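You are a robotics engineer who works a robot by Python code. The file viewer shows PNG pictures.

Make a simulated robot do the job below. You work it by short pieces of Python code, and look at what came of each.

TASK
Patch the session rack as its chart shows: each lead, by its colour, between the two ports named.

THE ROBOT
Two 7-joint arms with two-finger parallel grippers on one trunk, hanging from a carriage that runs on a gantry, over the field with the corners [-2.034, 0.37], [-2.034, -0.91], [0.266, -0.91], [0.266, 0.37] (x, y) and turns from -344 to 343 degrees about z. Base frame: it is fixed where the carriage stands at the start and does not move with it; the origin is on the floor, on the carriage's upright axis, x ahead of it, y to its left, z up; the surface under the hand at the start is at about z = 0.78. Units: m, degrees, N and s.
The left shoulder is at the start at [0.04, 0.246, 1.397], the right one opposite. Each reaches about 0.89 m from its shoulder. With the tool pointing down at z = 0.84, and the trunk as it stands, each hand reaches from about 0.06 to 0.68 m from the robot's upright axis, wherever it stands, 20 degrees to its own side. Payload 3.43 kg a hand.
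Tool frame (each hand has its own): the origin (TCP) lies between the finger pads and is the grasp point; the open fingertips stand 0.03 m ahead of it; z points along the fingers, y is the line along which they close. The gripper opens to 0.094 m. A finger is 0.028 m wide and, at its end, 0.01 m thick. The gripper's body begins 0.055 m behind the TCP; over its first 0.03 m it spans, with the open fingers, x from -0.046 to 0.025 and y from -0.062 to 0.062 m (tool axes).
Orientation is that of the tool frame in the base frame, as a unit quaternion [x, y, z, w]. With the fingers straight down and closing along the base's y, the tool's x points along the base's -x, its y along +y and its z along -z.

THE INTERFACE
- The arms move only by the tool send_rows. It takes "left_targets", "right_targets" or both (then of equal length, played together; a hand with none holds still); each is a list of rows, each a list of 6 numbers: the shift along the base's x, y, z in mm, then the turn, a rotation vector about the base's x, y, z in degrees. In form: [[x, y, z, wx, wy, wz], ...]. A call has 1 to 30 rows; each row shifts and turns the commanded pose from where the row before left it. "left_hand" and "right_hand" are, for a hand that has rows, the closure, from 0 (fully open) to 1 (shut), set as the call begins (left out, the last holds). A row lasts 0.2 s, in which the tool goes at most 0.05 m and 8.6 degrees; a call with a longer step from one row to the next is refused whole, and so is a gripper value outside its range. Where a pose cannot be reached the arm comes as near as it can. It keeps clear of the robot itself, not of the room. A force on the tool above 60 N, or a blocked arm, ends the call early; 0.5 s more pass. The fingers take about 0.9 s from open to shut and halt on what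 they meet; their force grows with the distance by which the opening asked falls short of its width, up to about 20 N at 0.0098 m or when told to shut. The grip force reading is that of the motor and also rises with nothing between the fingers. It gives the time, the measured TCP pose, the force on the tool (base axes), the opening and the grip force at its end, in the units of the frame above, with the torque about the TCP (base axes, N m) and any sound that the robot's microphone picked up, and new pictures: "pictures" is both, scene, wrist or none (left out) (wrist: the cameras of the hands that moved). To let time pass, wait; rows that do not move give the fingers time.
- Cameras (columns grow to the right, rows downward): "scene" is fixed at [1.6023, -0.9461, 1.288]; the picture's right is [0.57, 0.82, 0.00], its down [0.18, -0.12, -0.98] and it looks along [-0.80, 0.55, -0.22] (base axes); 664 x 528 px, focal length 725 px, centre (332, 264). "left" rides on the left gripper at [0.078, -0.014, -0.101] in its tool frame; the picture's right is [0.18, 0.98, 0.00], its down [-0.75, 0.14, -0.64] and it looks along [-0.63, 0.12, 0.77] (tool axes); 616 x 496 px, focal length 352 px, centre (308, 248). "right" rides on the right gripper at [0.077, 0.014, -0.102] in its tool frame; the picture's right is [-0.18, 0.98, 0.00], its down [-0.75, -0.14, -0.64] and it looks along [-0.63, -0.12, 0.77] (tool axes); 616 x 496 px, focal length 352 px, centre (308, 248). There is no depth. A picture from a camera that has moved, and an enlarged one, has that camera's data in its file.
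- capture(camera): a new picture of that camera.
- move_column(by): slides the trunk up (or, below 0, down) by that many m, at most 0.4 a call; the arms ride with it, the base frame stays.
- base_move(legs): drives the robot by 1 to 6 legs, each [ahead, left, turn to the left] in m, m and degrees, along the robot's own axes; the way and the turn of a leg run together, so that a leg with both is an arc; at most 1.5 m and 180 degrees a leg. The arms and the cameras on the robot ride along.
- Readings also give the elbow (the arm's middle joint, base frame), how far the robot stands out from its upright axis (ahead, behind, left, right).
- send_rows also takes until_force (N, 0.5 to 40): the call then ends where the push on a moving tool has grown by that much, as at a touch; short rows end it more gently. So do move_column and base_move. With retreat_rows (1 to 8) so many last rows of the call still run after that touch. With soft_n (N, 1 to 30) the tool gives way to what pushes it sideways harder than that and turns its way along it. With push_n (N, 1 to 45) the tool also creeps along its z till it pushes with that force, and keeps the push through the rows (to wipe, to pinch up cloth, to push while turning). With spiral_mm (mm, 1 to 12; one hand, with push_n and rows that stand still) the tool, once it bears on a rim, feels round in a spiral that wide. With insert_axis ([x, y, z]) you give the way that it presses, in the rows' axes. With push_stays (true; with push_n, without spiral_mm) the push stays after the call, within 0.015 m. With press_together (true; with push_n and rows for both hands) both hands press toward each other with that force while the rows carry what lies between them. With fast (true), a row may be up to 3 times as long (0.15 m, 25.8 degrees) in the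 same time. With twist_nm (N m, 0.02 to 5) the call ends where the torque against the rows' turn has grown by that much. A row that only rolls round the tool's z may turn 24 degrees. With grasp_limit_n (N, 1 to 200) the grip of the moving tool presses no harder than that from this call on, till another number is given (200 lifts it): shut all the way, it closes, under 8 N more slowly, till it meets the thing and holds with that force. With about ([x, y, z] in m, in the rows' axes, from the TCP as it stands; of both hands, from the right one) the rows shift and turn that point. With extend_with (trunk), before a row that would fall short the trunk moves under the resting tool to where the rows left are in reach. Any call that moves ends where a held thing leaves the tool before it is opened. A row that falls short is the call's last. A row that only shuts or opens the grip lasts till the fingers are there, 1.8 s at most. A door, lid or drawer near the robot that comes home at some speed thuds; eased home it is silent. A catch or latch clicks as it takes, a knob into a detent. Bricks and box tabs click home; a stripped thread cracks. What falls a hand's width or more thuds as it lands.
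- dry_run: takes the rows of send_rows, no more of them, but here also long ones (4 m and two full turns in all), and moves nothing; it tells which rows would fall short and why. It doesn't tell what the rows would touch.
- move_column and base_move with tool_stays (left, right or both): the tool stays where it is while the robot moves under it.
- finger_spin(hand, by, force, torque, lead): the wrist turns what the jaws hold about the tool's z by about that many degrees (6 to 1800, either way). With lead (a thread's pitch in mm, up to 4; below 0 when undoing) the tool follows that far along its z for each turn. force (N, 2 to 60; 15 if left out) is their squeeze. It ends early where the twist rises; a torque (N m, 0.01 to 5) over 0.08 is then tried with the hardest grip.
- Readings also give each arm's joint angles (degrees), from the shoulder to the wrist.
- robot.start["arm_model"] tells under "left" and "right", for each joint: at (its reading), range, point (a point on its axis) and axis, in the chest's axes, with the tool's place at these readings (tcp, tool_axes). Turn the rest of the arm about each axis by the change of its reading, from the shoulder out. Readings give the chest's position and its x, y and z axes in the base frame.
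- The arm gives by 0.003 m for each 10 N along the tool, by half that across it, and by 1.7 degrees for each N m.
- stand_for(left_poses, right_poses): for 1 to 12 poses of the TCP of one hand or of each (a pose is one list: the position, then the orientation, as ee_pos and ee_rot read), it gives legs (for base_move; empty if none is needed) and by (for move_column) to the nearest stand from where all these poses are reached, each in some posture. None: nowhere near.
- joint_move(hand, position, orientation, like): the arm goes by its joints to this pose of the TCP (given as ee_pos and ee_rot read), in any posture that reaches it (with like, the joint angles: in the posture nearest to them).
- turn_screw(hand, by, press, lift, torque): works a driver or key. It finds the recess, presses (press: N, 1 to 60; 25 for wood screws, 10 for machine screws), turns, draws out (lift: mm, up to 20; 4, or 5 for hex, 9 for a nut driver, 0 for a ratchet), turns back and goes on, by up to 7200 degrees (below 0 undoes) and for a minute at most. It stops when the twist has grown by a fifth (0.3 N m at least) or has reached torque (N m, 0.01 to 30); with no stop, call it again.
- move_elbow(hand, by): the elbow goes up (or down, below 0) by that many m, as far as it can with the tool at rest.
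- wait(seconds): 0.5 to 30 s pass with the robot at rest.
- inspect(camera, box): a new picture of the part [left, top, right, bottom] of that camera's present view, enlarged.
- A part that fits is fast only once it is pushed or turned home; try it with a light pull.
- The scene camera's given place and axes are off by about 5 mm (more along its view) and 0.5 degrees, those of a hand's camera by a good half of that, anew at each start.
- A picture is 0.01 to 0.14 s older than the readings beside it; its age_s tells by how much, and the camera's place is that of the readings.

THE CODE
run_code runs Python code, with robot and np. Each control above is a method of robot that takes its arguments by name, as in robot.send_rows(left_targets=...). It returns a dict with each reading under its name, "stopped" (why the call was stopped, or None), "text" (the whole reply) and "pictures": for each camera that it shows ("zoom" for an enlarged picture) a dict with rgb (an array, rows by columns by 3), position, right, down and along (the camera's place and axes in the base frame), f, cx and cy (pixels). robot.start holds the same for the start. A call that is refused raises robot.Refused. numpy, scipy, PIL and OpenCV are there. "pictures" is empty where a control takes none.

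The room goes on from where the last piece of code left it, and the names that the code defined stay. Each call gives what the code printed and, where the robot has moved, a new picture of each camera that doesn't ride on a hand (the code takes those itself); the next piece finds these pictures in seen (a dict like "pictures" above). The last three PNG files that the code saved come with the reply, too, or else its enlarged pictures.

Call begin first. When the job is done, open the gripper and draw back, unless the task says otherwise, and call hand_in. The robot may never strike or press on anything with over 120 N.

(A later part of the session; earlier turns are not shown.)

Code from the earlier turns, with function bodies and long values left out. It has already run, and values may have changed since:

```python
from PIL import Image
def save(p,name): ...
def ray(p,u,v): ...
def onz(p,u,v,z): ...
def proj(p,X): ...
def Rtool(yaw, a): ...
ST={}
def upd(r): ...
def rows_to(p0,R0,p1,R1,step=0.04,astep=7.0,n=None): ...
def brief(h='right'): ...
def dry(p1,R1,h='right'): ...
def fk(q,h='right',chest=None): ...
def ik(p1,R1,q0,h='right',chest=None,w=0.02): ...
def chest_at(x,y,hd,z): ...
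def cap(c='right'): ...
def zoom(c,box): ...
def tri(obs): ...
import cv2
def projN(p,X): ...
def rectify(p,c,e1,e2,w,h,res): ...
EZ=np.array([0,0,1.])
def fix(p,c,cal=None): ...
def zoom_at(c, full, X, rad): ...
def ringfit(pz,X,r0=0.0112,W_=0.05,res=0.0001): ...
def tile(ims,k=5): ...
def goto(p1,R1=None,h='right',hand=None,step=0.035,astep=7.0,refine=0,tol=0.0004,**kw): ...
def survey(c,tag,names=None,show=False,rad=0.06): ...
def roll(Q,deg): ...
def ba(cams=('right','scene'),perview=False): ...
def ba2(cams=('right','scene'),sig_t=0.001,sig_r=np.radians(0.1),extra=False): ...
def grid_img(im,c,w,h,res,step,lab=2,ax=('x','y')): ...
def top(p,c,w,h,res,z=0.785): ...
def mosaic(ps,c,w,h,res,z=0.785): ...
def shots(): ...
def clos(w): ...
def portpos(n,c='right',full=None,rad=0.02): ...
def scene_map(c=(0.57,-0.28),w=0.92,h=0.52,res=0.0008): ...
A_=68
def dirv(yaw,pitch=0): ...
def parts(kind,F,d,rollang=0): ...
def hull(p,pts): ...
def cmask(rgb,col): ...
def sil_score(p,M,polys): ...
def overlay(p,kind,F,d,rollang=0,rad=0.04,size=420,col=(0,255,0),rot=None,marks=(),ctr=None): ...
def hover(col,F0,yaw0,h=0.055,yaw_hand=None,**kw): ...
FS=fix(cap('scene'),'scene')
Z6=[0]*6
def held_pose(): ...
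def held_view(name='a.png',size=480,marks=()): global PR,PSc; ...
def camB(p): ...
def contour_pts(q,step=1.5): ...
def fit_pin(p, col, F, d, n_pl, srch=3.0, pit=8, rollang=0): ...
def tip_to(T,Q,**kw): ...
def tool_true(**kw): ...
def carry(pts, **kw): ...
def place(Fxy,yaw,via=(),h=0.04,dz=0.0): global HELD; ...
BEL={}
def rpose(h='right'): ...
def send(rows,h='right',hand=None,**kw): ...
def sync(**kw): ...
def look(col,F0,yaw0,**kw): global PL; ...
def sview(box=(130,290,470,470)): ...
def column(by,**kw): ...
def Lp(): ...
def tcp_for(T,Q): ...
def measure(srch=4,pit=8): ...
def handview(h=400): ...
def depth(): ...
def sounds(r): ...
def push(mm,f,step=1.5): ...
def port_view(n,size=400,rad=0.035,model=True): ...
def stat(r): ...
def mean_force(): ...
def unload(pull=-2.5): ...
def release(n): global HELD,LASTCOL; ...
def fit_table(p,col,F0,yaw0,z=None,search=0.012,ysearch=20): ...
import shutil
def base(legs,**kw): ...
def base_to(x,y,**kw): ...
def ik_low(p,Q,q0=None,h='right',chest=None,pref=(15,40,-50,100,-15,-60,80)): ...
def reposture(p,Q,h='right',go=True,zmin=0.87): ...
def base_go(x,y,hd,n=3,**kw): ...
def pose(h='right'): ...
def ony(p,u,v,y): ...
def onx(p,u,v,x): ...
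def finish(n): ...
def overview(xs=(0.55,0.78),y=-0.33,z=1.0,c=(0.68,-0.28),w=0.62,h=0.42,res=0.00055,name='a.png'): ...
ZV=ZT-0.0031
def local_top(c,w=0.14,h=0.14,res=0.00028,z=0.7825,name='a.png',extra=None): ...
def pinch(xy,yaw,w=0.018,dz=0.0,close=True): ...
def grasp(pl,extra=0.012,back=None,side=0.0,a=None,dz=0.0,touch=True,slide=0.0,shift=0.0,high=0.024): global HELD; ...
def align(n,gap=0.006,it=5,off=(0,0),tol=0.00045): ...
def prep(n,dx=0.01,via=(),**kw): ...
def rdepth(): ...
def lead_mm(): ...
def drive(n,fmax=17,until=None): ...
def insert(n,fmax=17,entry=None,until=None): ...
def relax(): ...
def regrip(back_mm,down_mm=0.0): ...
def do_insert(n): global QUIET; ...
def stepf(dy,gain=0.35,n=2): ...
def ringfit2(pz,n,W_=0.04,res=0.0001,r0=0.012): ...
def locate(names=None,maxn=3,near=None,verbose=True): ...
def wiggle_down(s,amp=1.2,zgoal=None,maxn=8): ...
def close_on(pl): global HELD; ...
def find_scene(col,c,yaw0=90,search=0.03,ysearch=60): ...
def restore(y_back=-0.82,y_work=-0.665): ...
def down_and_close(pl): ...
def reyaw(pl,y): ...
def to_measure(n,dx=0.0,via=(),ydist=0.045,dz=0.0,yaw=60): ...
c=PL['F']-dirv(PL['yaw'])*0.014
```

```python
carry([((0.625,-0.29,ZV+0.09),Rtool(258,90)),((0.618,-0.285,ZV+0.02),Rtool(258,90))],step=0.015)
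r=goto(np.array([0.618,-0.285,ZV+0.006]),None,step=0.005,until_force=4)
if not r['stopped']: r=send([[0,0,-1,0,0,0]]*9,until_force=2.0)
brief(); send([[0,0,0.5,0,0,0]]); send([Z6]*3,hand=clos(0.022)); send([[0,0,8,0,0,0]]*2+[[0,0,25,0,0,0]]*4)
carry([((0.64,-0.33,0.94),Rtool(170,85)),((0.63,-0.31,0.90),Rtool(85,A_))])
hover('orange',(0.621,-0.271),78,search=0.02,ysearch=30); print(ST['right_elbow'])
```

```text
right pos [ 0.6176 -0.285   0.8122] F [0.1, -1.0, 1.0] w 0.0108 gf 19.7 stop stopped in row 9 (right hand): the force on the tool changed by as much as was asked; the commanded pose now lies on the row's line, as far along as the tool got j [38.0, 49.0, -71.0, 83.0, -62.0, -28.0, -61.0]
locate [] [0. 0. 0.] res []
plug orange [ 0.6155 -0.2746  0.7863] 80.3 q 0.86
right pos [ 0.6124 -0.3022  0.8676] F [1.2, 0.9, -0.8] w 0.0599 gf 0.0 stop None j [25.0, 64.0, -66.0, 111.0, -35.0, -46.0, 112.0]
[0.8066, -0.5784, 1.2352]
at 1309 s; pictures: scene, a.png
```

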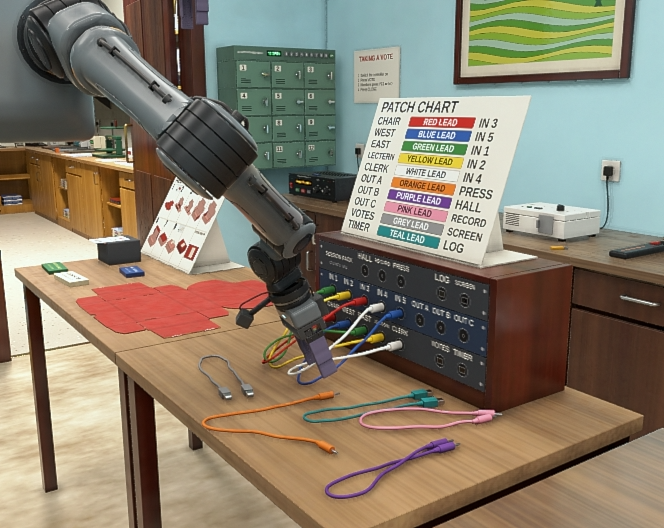

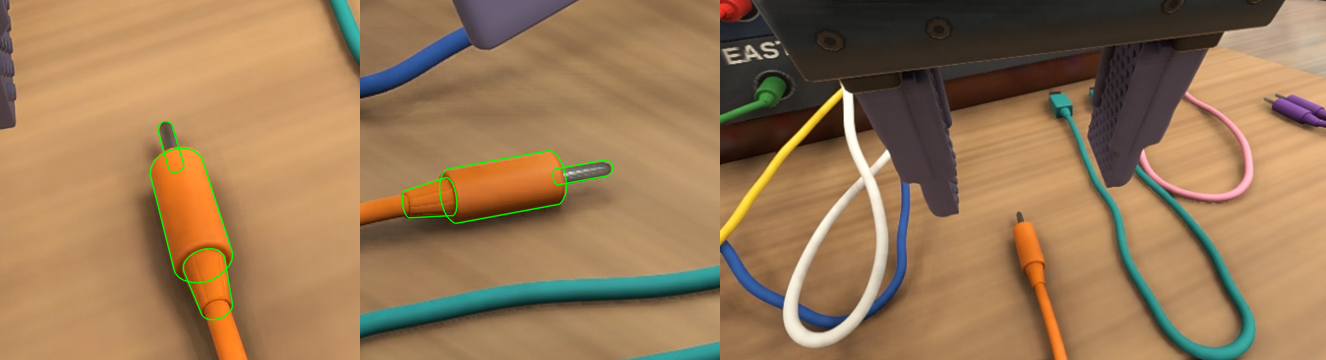

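```python
if grasp(PL):
    send([[0,0,10,0,0,0]]*4)
    prep('PRESS',dx=0.025,via=[((0.615,-0.28,0.95),Rtool(75,A_))])
```

```text
touch z 0.814 True
right pos [ 0.611  -0.3012  0.8134] F [0.1, -0.3, 0.2] w 0.0107 gf 20.5 stop None j [22.0, 60.0, -70.0, 102.0, -24.0, -43.0, 100.0]
right pos [ 0.5978 -0.1845  0.99  ] F [0.4, -0.4, 0.0] w 0.0107 gf 20.0 stop None j [55.0, 50.0, -68.0, 102.0, -80.0, -43.0, 158.0]
locate ['PRESS', 'RECORD'] [ 1.64 -1.31 -0.84] res [(90, 0.05, 0.02), (90, 0.04, 0.08)]
in hand: shift [-0.45  0.48 -0.23] score 1.39 tilt 67.7 face ahead of finger/box mm 2.3 5.0
locate ['RECORD', 'OUTA'] [-1.01 -0.89 -0.43] res [(90, 0.06, 0.0), (90, 0.05, -0.01)]
 tip err mm [ 1.6   0.48 -0.73] rot [-0.27 -0.31  0.  ] 2
 tip err mm [ 1.11  0.71 -0.06] rot [-0.35 -0.38 -0.02] 2
 tip err mm [0.41 0.55 0.52] rot [ 0.18  0.38 -0.05] 2
 tip err mm [-0.04  0.29  0.45] rot [ 0.15  0.38 -0.04] 2
 tip err mm [-0.08  0.28  0.42] rot [ 0.15  0.37 -0.03] 2
right pos [ 0.5924 -0.1506  0.9892] F [0.4, -0.5, -0.1] w 0.0107 gf 19.5 stop None j [55.0, 53.0, -68.0, 98.0, -65.0, -33.0, 116.0]
at 1324 s; pictures: scene, a.png
```

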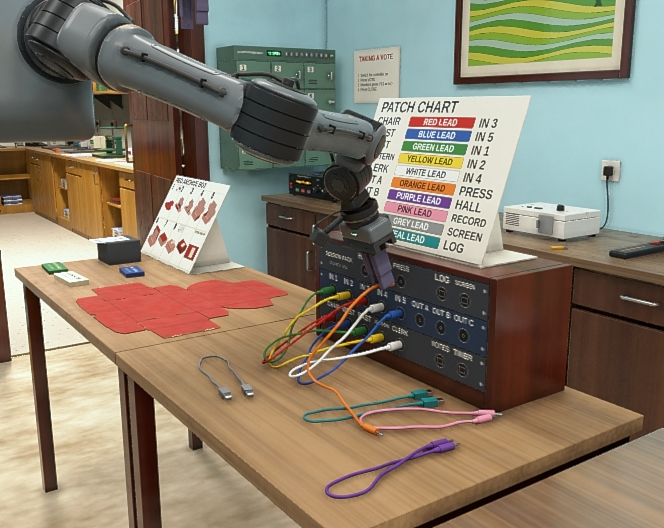

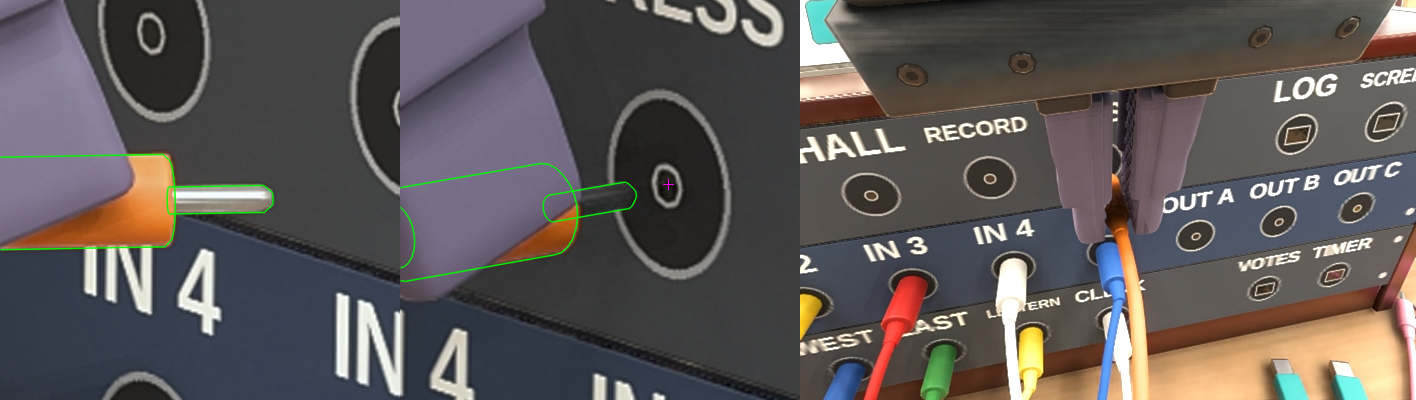

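```python
print(do_insert('PRESS'))
```

```text
push 10.4 depth 4.1 F [0.1, -1.5, 0.5] M [0.0, 0.0, 0.0] stop False []
(4:-0,-3,-1) (8:0,-3,1) (7:0,-6,2) (10:0,-9,1) (9:0,-10,0) (13:0,-9,-1) heard: snap (15:-1,-9,-0) (15:0,-13,3) snapped True depth 13.7 of 13.5
(15:1,-6,-3) (15:0,-2,-4) (15:1,-1,-3) (15:1,-0,-1) (15:-0,2,2) (15:-1,2,1) right pos [ 0.5942 -0.1545  1.027 ] F [-0.2, -1.1, -0.5] w 0.0216 gf 0.2 stop None j [58.0, 55.0, -66.0, 102.0, -70.0, -31.0, 121.0]
True
at 1346 s; pictures: scene, a.png
```

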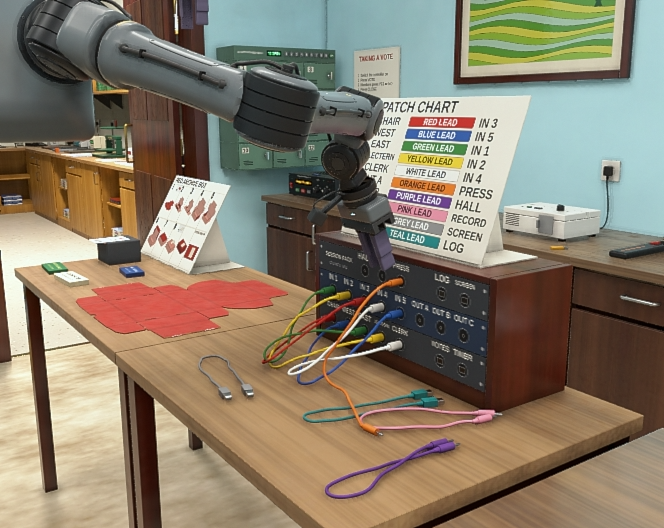

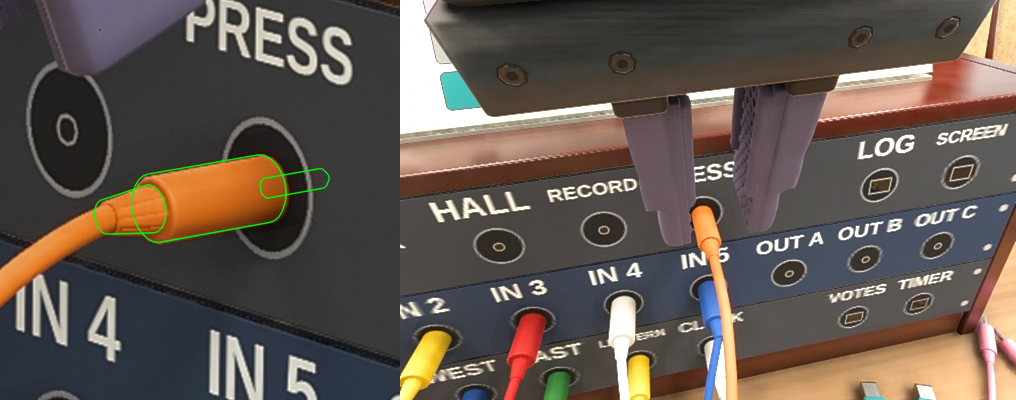

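```python
carry([((0.66,-0.22,1.03),Rtool(90,A_)),((0.76,-0.33,0.97),Rtool(90,80)),((0.765,-0.335,0.90),Rtool(90,85))]); send([Z6],hand=clos(0.07)); brief()
local_top((0.76,-0.32),w=0.16,h=0.14,z=0.786,extra=cv2.resize(sview((330,395,410,455)),(600,450)))
```

```text
right pos [ 0.7657 -0.3347  0.9004] F [0.1, 0.0, -0.4] w 0.0702 gf 0.1 stop None j [38.0, 77.0, -70.0, 98.0, -55.0, -15.0, 100.0]
at 1350 s; pictures: scene, a.png
```

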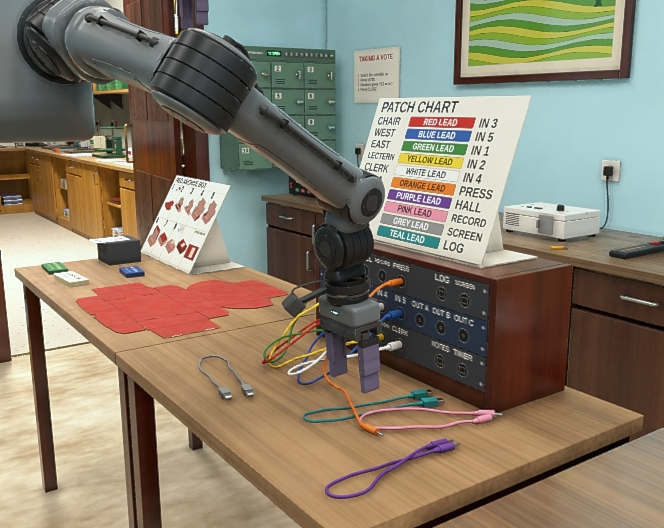

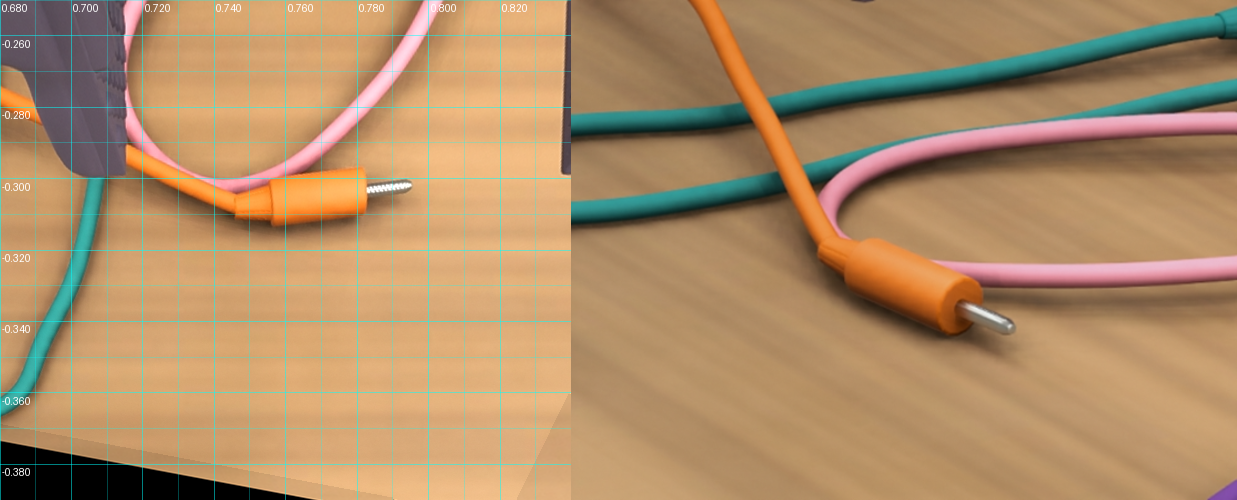

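```python
goto(np.array([0.77,-0.305,0.88]),Rtool(185,90),hand=clos(0.05))
look('orange',(0.783,-0.303),5,search=0.006,ysearch=10)
c=PL['F']-dirv(PL['yaw'])*0.012; Q=Rtool(PL['yaw']+180,90)
send([Z6]*2,hand=clos(0.019))
goto(np.array([c[0],c[1],ZV+0.025]),Q,step=0.02)
r=goto(np.array([c[0],c[1],ZV+0.010]),Q,step=0.005,until_force=3)
if not r['stopped']: r=send([[0,0,-0.8,0,0,0]]*11,until_force=1.2)
brief(); print(ZV)
Image.fromarray(np.hstack([cv2.resize(sview((330,395,410,455)),(533,400)),handview()])).save('a.png')
```

```text
locate [] [0. 0. 0.] res []
plug orange [ 0.7831 -0.3038  0.7863] 6.7 q 0.3
right pos [ 0.7696 -0.3056  0.8784] F [0.0, 0.2, -0.7] w 0.0505 gf 0.1 stop None j [52.0, 69.0, -84.0, 86.0, -59.0, -11.0, 4.0]
right pos [ 0.7736 -0.3043  0.8154] F [0.1, -0.7, -0.5] w 0.0192 gf 0.1 stop stopped in row 11 (right hand): the force on the tool changed by as much as was asked; the commanded pose now lies on the row's line, as far along as the tool got j [47.0, 62.0, -86.0, 75.0, -52.0, -10.0, -2.0]
0.8103
at 1360 s; pictures: scene, a.png
```

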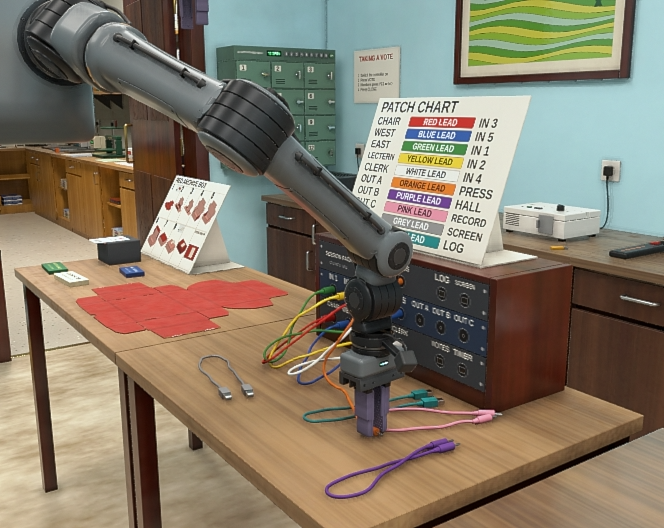

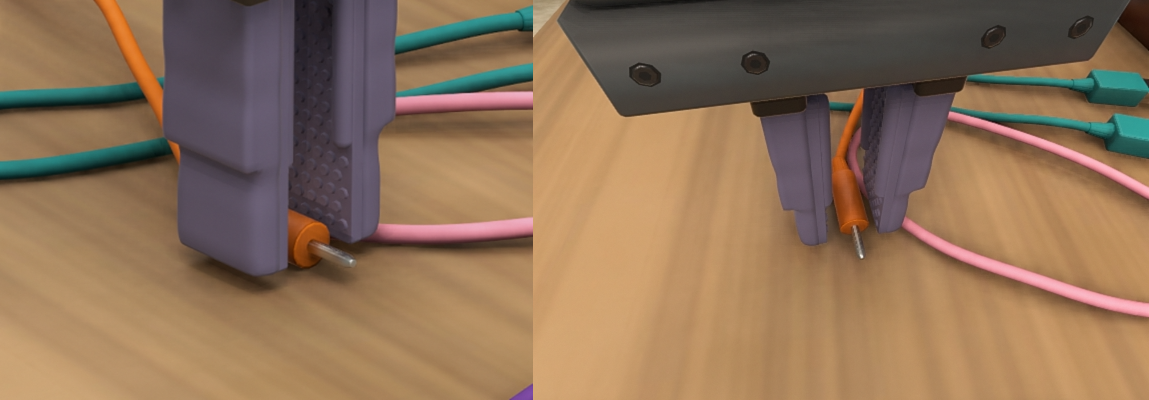

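```python
send([[0,0,0.3,0,0,0]]); send([Z6]*3,hand=1.0); brief()
p,Q=pose()
if 0.008<ST['right_gripper_width']<0.0125:
    carry([(p+[0.002,-0.022,0],Q),(np.array([0.768,-0.348,p[2]]),Rtool(232,90))],step=0.005); brief()
Image.fromarray(np.hstack([cv2.resize(sview((310,395,410,470)),(533,400)),handview()])).save('a.png')
```

```text
right pos [ 0.7736 -0.3043  0.8157] F [-0.3, -0.1, 0.4] w 0.0111 gf 19.8 stop None j [47.0, 62.0, -86.0, 75.0, -52.0, -10.0, -2.0]
right pos [ 0.768  -0.348   0.8157] F [0.4, 0.0, 1.0] w 0.0111 gf 20.5 stop None j [48.0, 68.0, -92.0, 85.0, -47.0, -11.0, -44.0]
at 1364 s; pictures: scene, a.png
```

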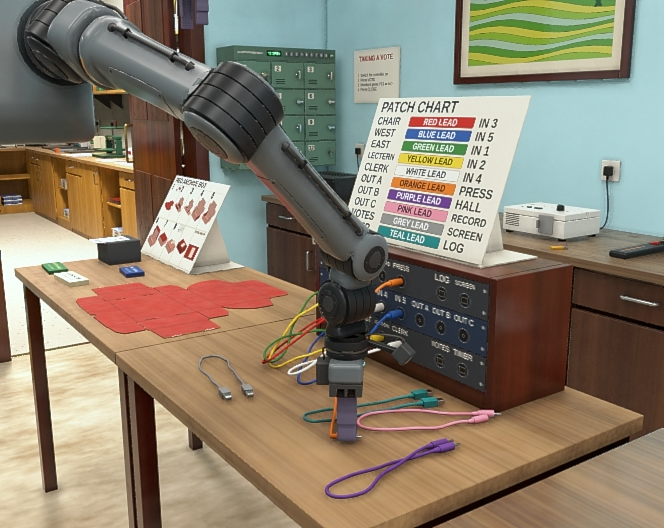

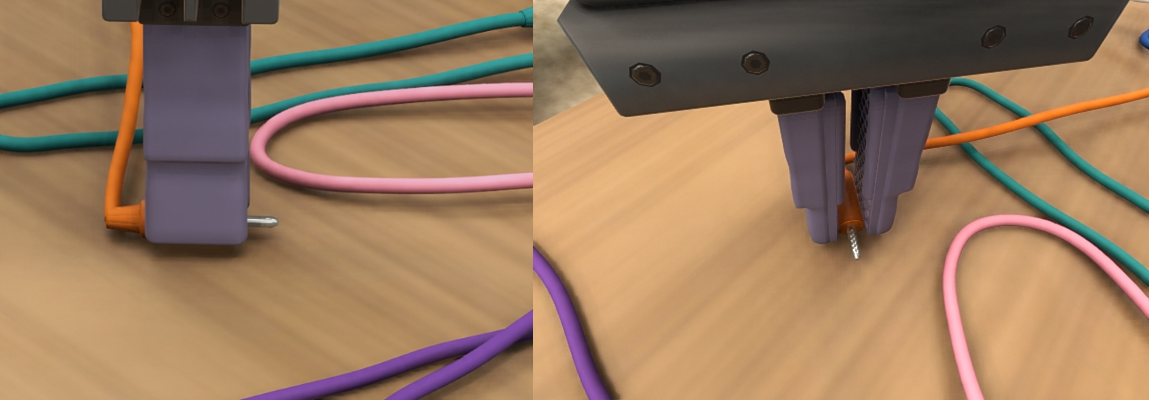

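```python
send([Z6]*3,hand=clos(0.018)); send([Z6]*2); send([[0,0,5,0,0,0]]*2+[[0,0,20,0,0,0]]*4)
carry([((0.77,-0.36,0.92),Rtool(140,85)),((0.76,-0.36,0.89),Rtool(55,A_))])
hover('orange',(0.776,-0.338),48,search=0.02,ysearch=35); print(ST['right_elbow'])
```

```text
locate [] [-0.  0.  0.] res []
plug orange [ 0.7716 -0.3427  0.7863] 12.7 q 0.62
right pos [ 0.7534 -0.3626  0.8672] F [-0.1, -0.6, 0.2] w 0.0599 gf 0.0 stop None j [40.0, 79.0, -89.0, 109.0, -30.0, -40.0, 140.0]
[0.8391, -0.6053, 1.3102]
at 1376 s; pictures: scene, a.png
```

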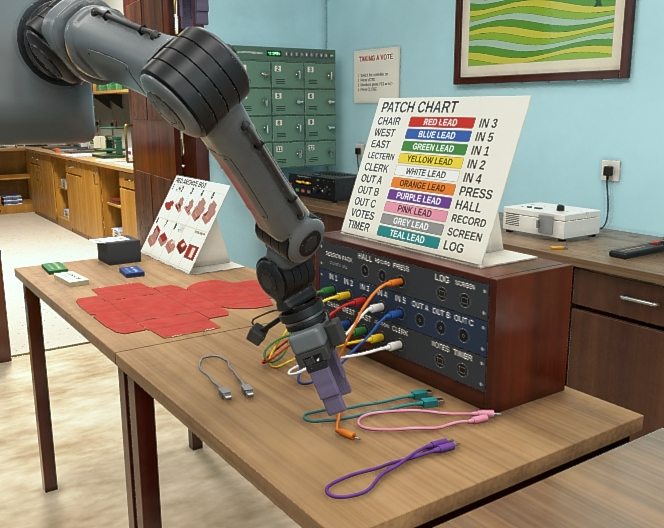

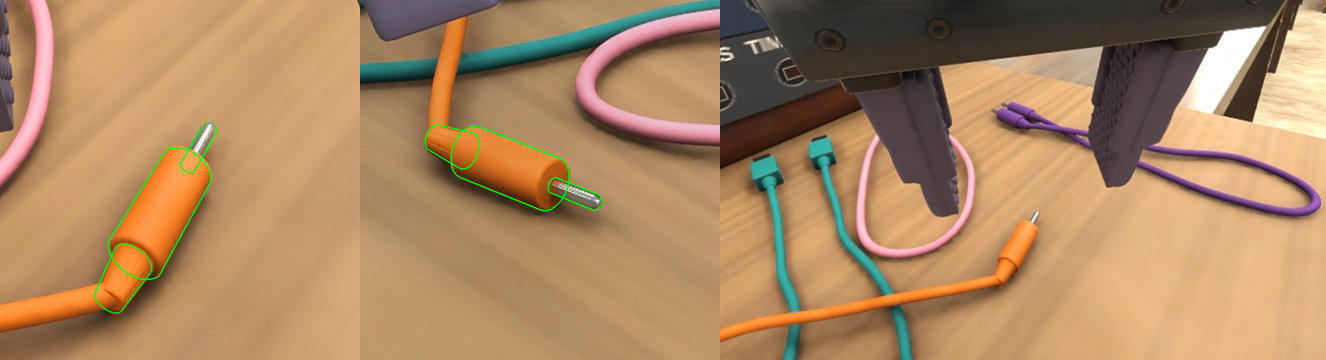

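```python
if grasp(reyaw(PL,26),extra=0.014):
    if 0.0098<ST['right_gripper_width']<0.0115:
        p,Q=pose(); carry([(p+[0,0,0.05],Rtool(40,A_))],step=0.012)
        prep('OUTA',dx=0.045,via=[((0.72,-0.28,0.92),Rtool(60,A_))])
```

```text
touch z 0.8127 True
right pos [ 0.7462 -0.3513  0.8134] F [0.2, 0.6, 1.3] w 0.0107 gf 19.9 stop None j [36.0, 66.0, -85.0, 95.0, -39.0, -45.0, 165.0]
right pos [ 0.6727 -0.1842  0.9288] F [0.2, -0.9, -0.6] w 0.0107 gf 20.4 stop None j [53.0, 57.0, -78.0, 94.0, -56.0, -38.0, 139.0]
locate ['OUTA', 'IN5', 'CLERK'] [-0.87 -1.37  0.79] res [(90, 0.08, -0.2), (65, 0.04, 0.08), (65, 0.16, -0.03)]
in hand: shift [-1.02  0.24 -0.09] score 1.38 tilt 67.7 face ahead of finger/box mm 1.7 4.3
locate ['OUTB', 'VOTES', 'OUTC'] [-0.15  0.27 -0.64] res [(67, 0.06, -0.2), (90, 0.06, 0.13), (90, 0.04, -0.1)]
 tip err mm [ 0.59 -0.78  0.1 ] rot [ 0.32  0.09 -0.27] 3
 tip err mm [ 0.52 -0.55  0.2 ] rot [ 0.34  0.09 -0.2 ] 3
 tip err mm [ 0.48 -0.55  0.21] rot [ 0.34  0.09 -0.19] 3
 tip err mm [ 0.51 -0.57  0.19] rot [ 0.34  0.09 -0.19] 3
 tip err mm [-0.34  0.34  0.01] rot [ 0.29  0.02 -0.33] 3
right pos [ 0.6487 -0.1498  0.9283] F [-0.5, 0.0, -0.5] w 0.0107 gf 19.9 stop None j [58.0, 57.0, -83.0, 89.0, -47.0, -24.0, 106.0]
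at 1392 s; pictures: scene, a.png
```

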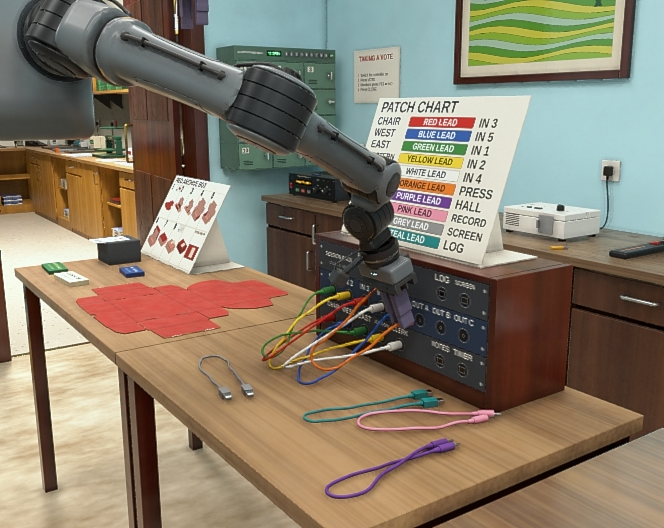

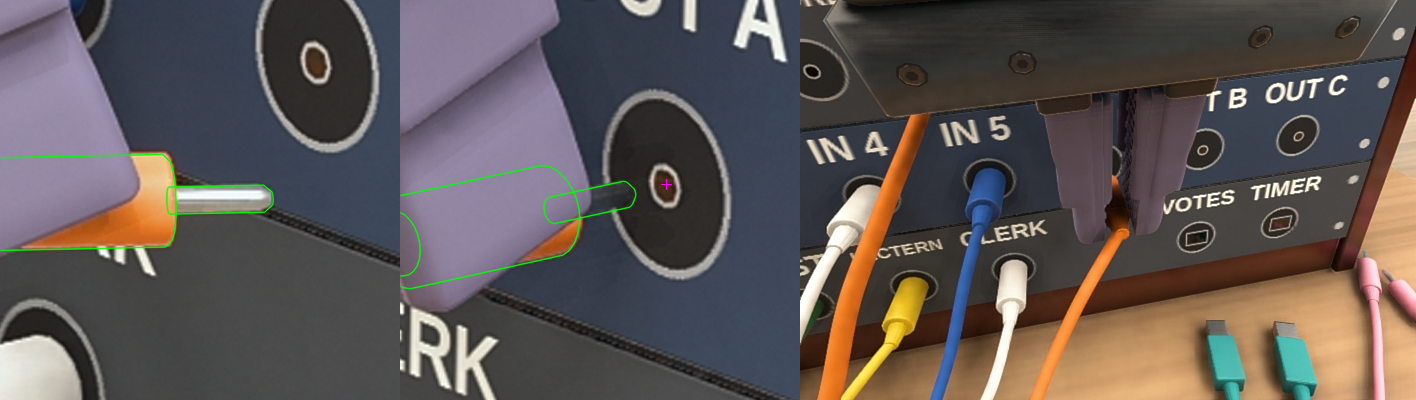

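```python
ok=do_insert('OUTA'); print(ok)
if ok:
    shutil.copy('a.png','b.png')
    carry([((0.70,-0.21,0.98),Rtool(90,A_)),((0.80,-0.21,0.92),Rtool(85,75))]); send([Z6],hand=clos(0.085)); brief()
    local_top((0.81,-0.15),w=0.16,h=0.16,z=0.786,extra=handview())
```

```text
push 10.4 depth 4.0 F [-0.2, -3.1, 1.1] M [0.01, 0.04, -0.01] stop False []
(5:1,-5,2) (8:1,-3,-1) (8:-0,-5,1) (8:-1,-8,2) (9:-0,-10,2) (12:0,-9,-1) (14:-0,-10,-1) heard: snap (14:-0,-13,1) snapped True depth 13.3 of 13.5
(14:1,-9,-1) (14:0,-3,-4) (14:0,-3,-4) (14:-1,-2,-3) (14:-0,-0,-0) (14:-1,3,-1) (14:-1,1,-0) right pos [ 0.6511 -0.1555  0.9646] F [-0.3, -0.6, 0.6] w 0.0217 gf 0.0 stop None j [59.0, 59.0, -79.0, 94.0, -53.0, -25.0, 109.0]
True
right pos [ 0.7999 -0.2099  0.9201] F [-1.0, 0.2, -0.6] w 0.0843 gf 0.0 stop None j [55.0, 68.0, -80.0, 80.0, -50.0, -11.0, 98.0]
at 1419 s; pictures: scene, b.png, a.png
```

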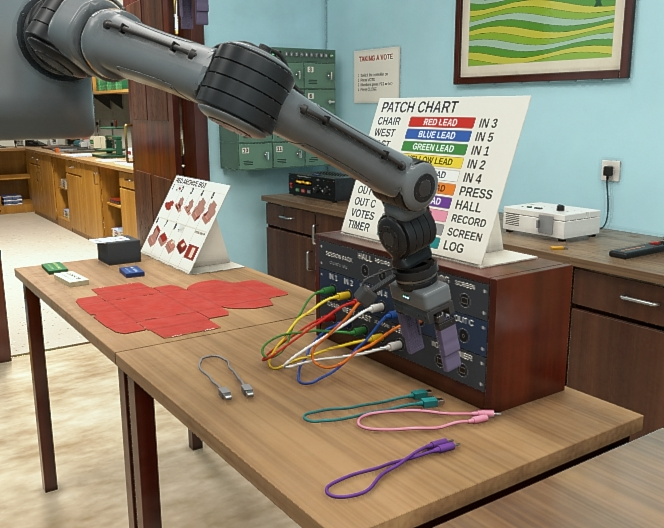

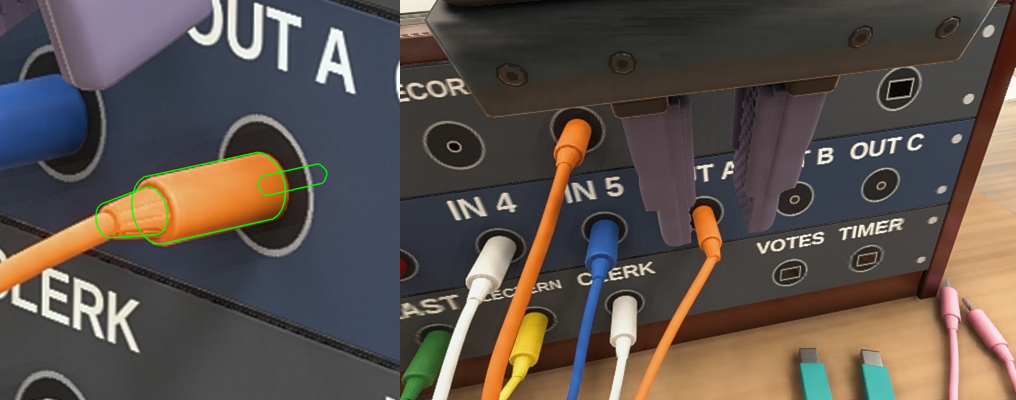

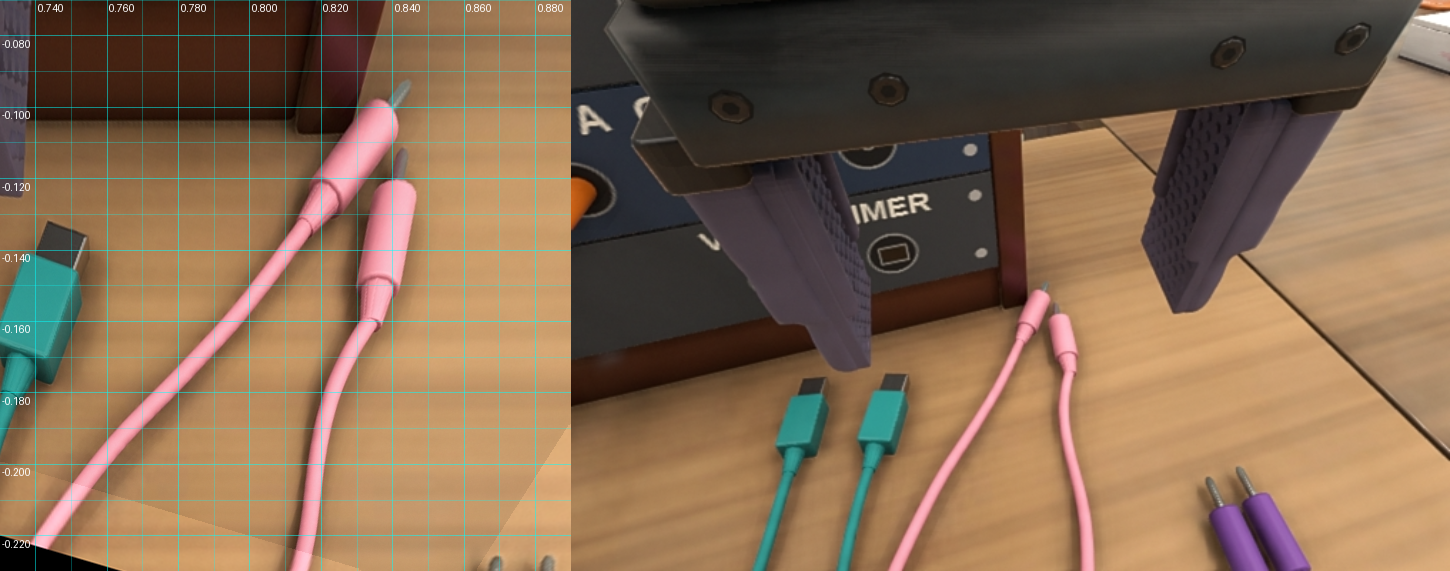

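```python
pinch((0.799,-0.185),72,w=0.066)
p,Q=pose()
carry([(p+[-0.005,-0.03,0.01],Q),(p+[-0.01,-0.08,0.10],Q),(p+[-0.02,-0.12,0.16],Q)],step=0.012); brief()
Image.fromarray(np.hstack([cv2.resize(sview((290,290,520,480)),(484,400)),handview()])).save('a.png')
```

```text
touch z 0.8097 True
right pos [ 0.8011 -0.1854  0.8102] F [-0.1, 0.8, 0.3] w 0.0091 gf 3.6 stop None j [57.0, 32.0, -90.0, 20.0, -58.0, 7.0, 93.0]
right pos [ 0.7806 -0.3056  0.9705] F [-0.2, 0.4, -0.8] w 0.009 gf 3.5 stop None j [52.0, 75.0, -71.0, 95.0, -72.0, -10.0, 120.0]
at 1436 s; pictures: scene, a.png
```

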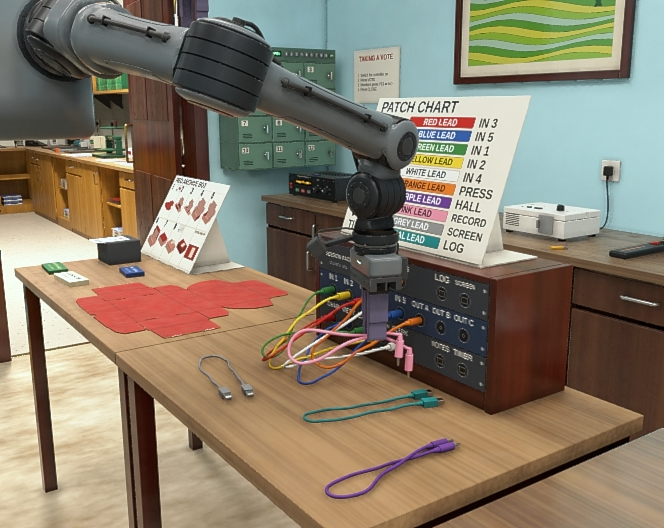

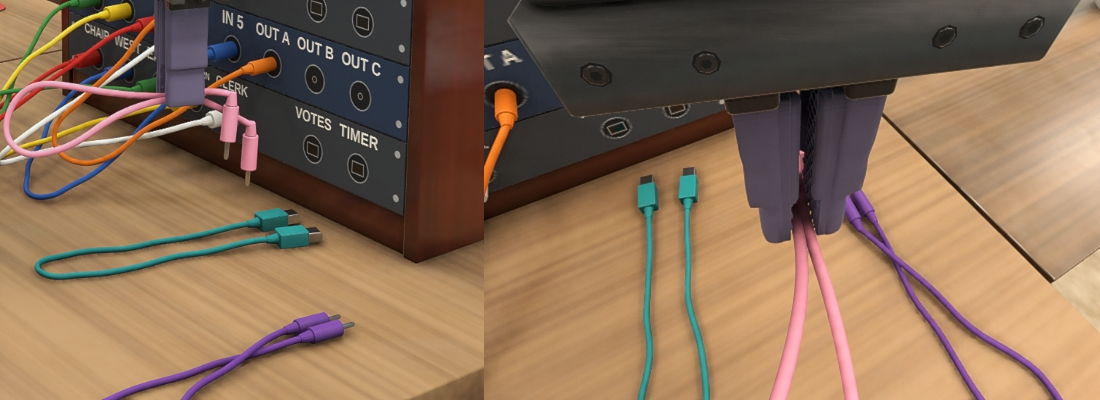

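```python
send([Z6]*2,hand=1.0); brief()
Q=Rtool(24,90); d=dirv(24); c=np.array([0.742,-0.432,0])
carry([(c+d*0.05+EZ*(ZV+0.13),Rtool(35,90)),(c+d*0.05+EZ*(ZV+0.072),Q)],step=0.015); brief()
carry([(c+d*0.03+EZ*(ZV+0.05),Q),(c+d*0.005+EZ*(ZV+0.02),Q),(c+EZ*(ZV+0.003),Q)],step=0.006); brief()
Image.fromarray(np.hstack([cv2.resize(sview((200,370,420,500)),(677,400)),handview()])).save('a.png')
```

```text
right pos [ 0.7806 -0.3056  0.9705] F [-0.6, 0.5, -0.1] w 0.009 gf 3.9 stop None j [52.0, 75.0, -71.0, 95.0, -72.0, -10.0, 120.0]
right pos [ 0.7875 -0.4116  0.8823] F [-0.7, 0.6, -0.6] w 0.009 gf 3.2 stop None j [35.0, 83.0, -77.0, 101.0, -50.0, -13.0, 164.0]
right pos [ 0.7421 -0.4325  0.8132] F [0.0, -0.3, 0.0] w 0.009 gf 3.3 stop None j [29.0, 75.0, -80.0, 98.0, -40.0, -19.0, 164.0]
at 1447 s; pictures: scene, a.png
```

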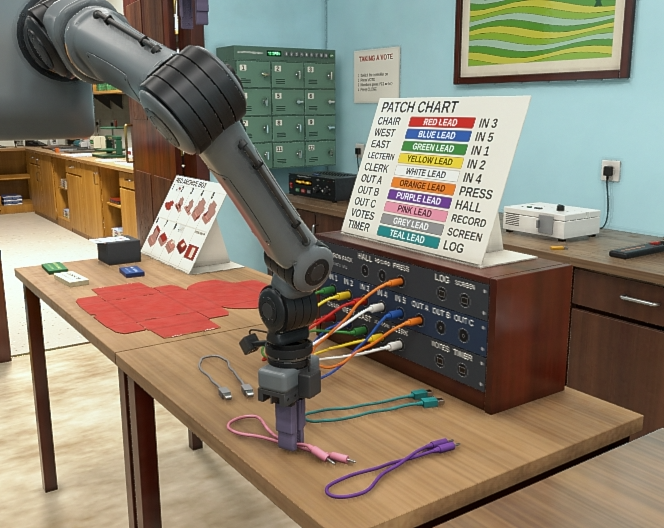

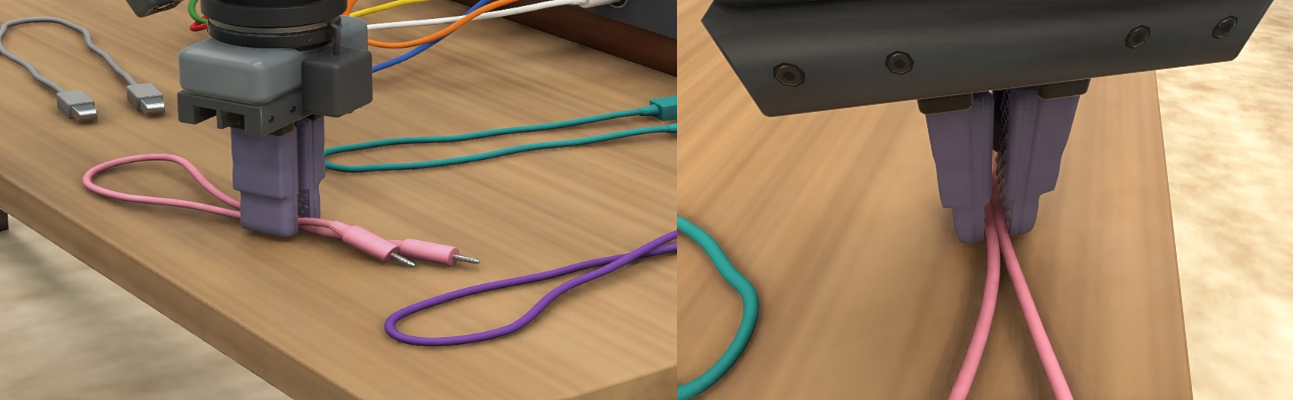

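```python
send([[0,0,-2,0,0,0]]); send([Z6]*4,hand=clos(0.06)); send([[0,0,10,0,0,0]]*2+[[0,0,25,0,0,0]]*3)
goto(np.array([0.79,-0.42,0.92]),Rtool(80,88),hand=clos(0.09)); brief()
local_top((0.77,-0.42),w=0.2,h=0.14,z=0.785,name='b.png')
goto(np.array([0.87,-0.29,0.92]),Rtool(90,85)); brief()
local_top((0.87,-0.28),w=0.14,h=0.18,z=0.785,extra=handview())
```

```text
right pos [ 0.7903 -0.4198  0.9201] F [-0.3, 0.1, 0.1] w 0.0901 gf 0.0 stop None j [33.0, 89.0, -73.0, 108.0, -50.0, -13.0, 110.0]
right pos [ 0.8701 -0.29    0.9201] F [0.3, 0.3, -0.7] w 0.0901 gf 0.1 stop None j [48.0, 73.0, -73.0, 75.0, -60.0, -4.0, 84.0]
at 1454 s; pictures: scene, b.png, a.png
```

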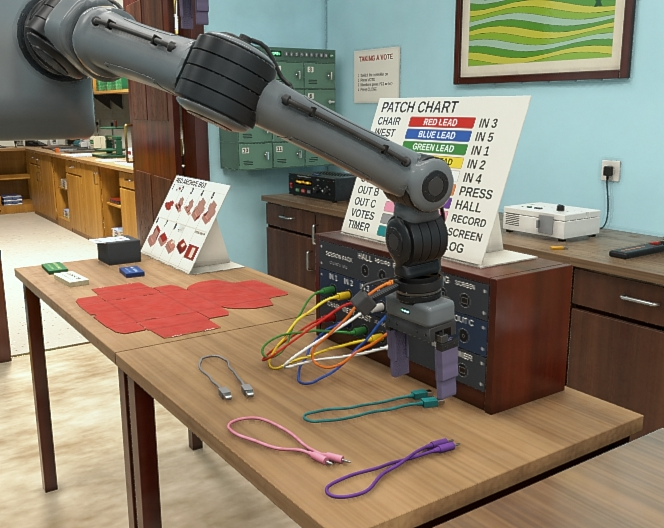

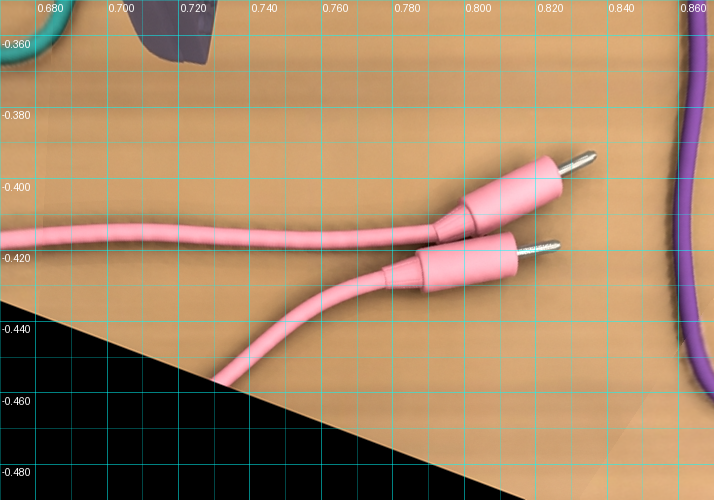

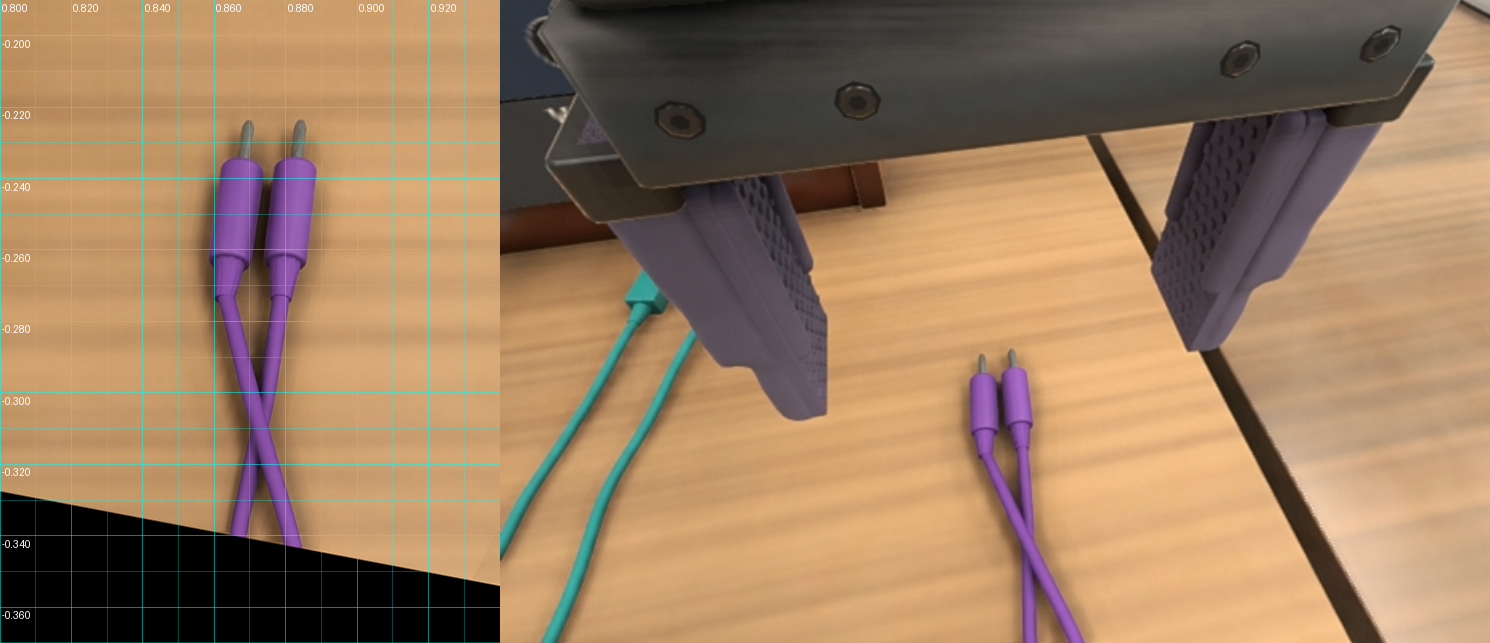

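```python
goto(np.array([0.87,-0.36,0.90]),Rtool(90,90)); base_to(0.262,-0.615); BEL.clear(); brief(); print(ST['robot x, y, heading'],ST['right_elbow'])
goto(np.array([0.872,-0.31,0.88]),Rtool(90,88),hand=clos(0.06))
local_top((0.875,-0.31),w=0.1,h=0.16,z=0.784,extra=handview())
```

```text
base [0.2606, -0.6159, 85.8] None
right pos [ 0.8729 -0.3126  0.9006] F [0.9, 0.5, 0.4] w 0.0901 gf 0.0 stop None j [42.0, 79.0, -74.0, 82.0, -57.0, -4.0, 86.0]
[0.2606, -0.6159, 85.8] [0.8406, -0.5489, 1.325]
at 1457 s; pictures: scene, a.png
```

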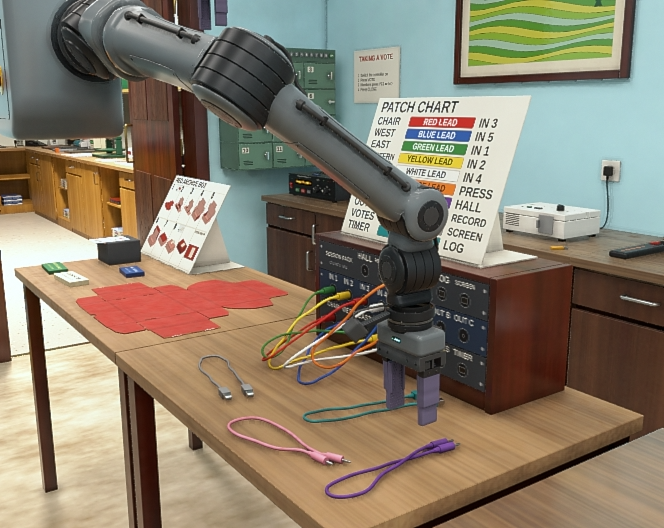

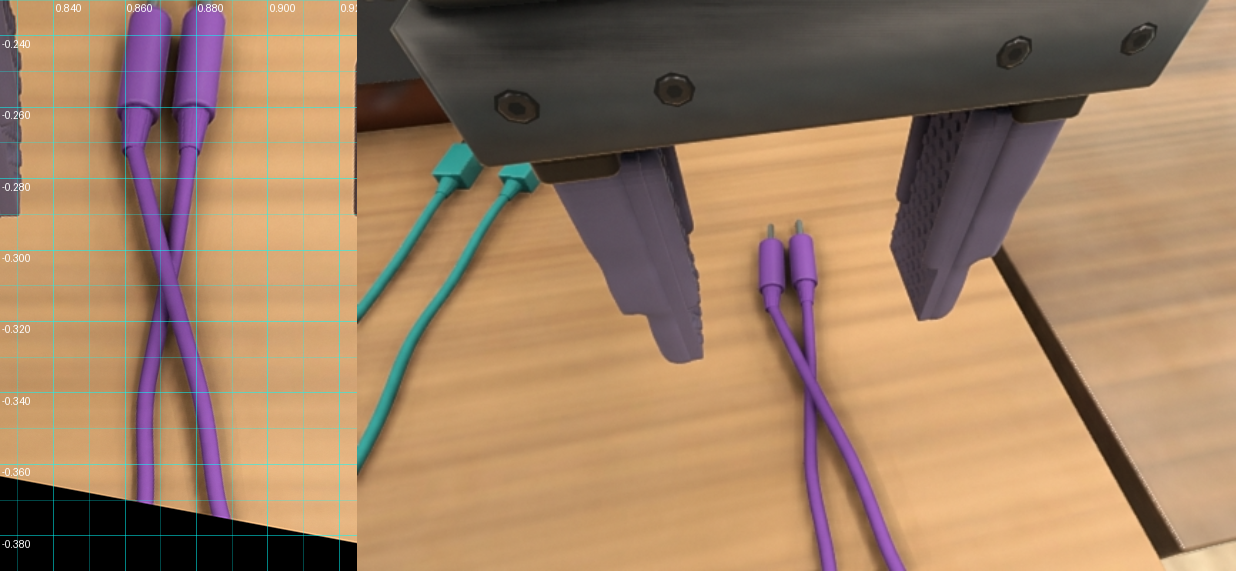

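```python
pinch((0.8722,-0.309),91,w=0.026)
p,Q=pose(); Q=Rtool(82,90); d=dirv(82); c=np.array([0.922,-0.345,0])
carry([(p+[0,0.0,0.03],Rtool(91,90)),(p+[0.01,0.005,0.085],Rtool(88,90)),(c+d*0.05+EZ*(ZV+0.085),Q)],step=0.01); brief()
i0=cv2.resize(sview((300,380,520,510)),(677,400))
carry([(c+d*0.045+EZ*(ZV+0.068),Q),(c+d*0.028+EZ*(ZV+0.048),Q),(c+d*0.005+EZ*(ZV+0.02),Q),(c+EZ*(ZV+0.002),Q)],step=0.006); brief()
Image.fromarray(np.hstack([i0,cv2.resize(sview((300,380,520,510)),(677,400))])).save('a.png')
```

```text
touch z 0.81 True
right pos [ 0.8742 -0.3096  0.8105] F [0.0, 0.2, -0.1] w 0.0045 gf 19.8 stop None j [37.0, 67.0, -77.0, 65.0, -48.0, -2.0, 79.0]
right pos [ 0.9293 -0.2953  0.8956] F [-0.8, -0.5, -0.7] w 0.0045 gf 20.1 stop None j [43.0, 73.0, -71.0, 64.0, -61.0, 0.0, 82.0]
right pos [ 0.9218 -0.3452  0.8123] F [-0.2, -0.5, -1.1] w 0.0045 gf 20.7 stop None j [32.0, 70.0, -73.0, 61.0, -48.0, 2.0, 82.0]
at 1472 s; pictures: scene, a.png
```

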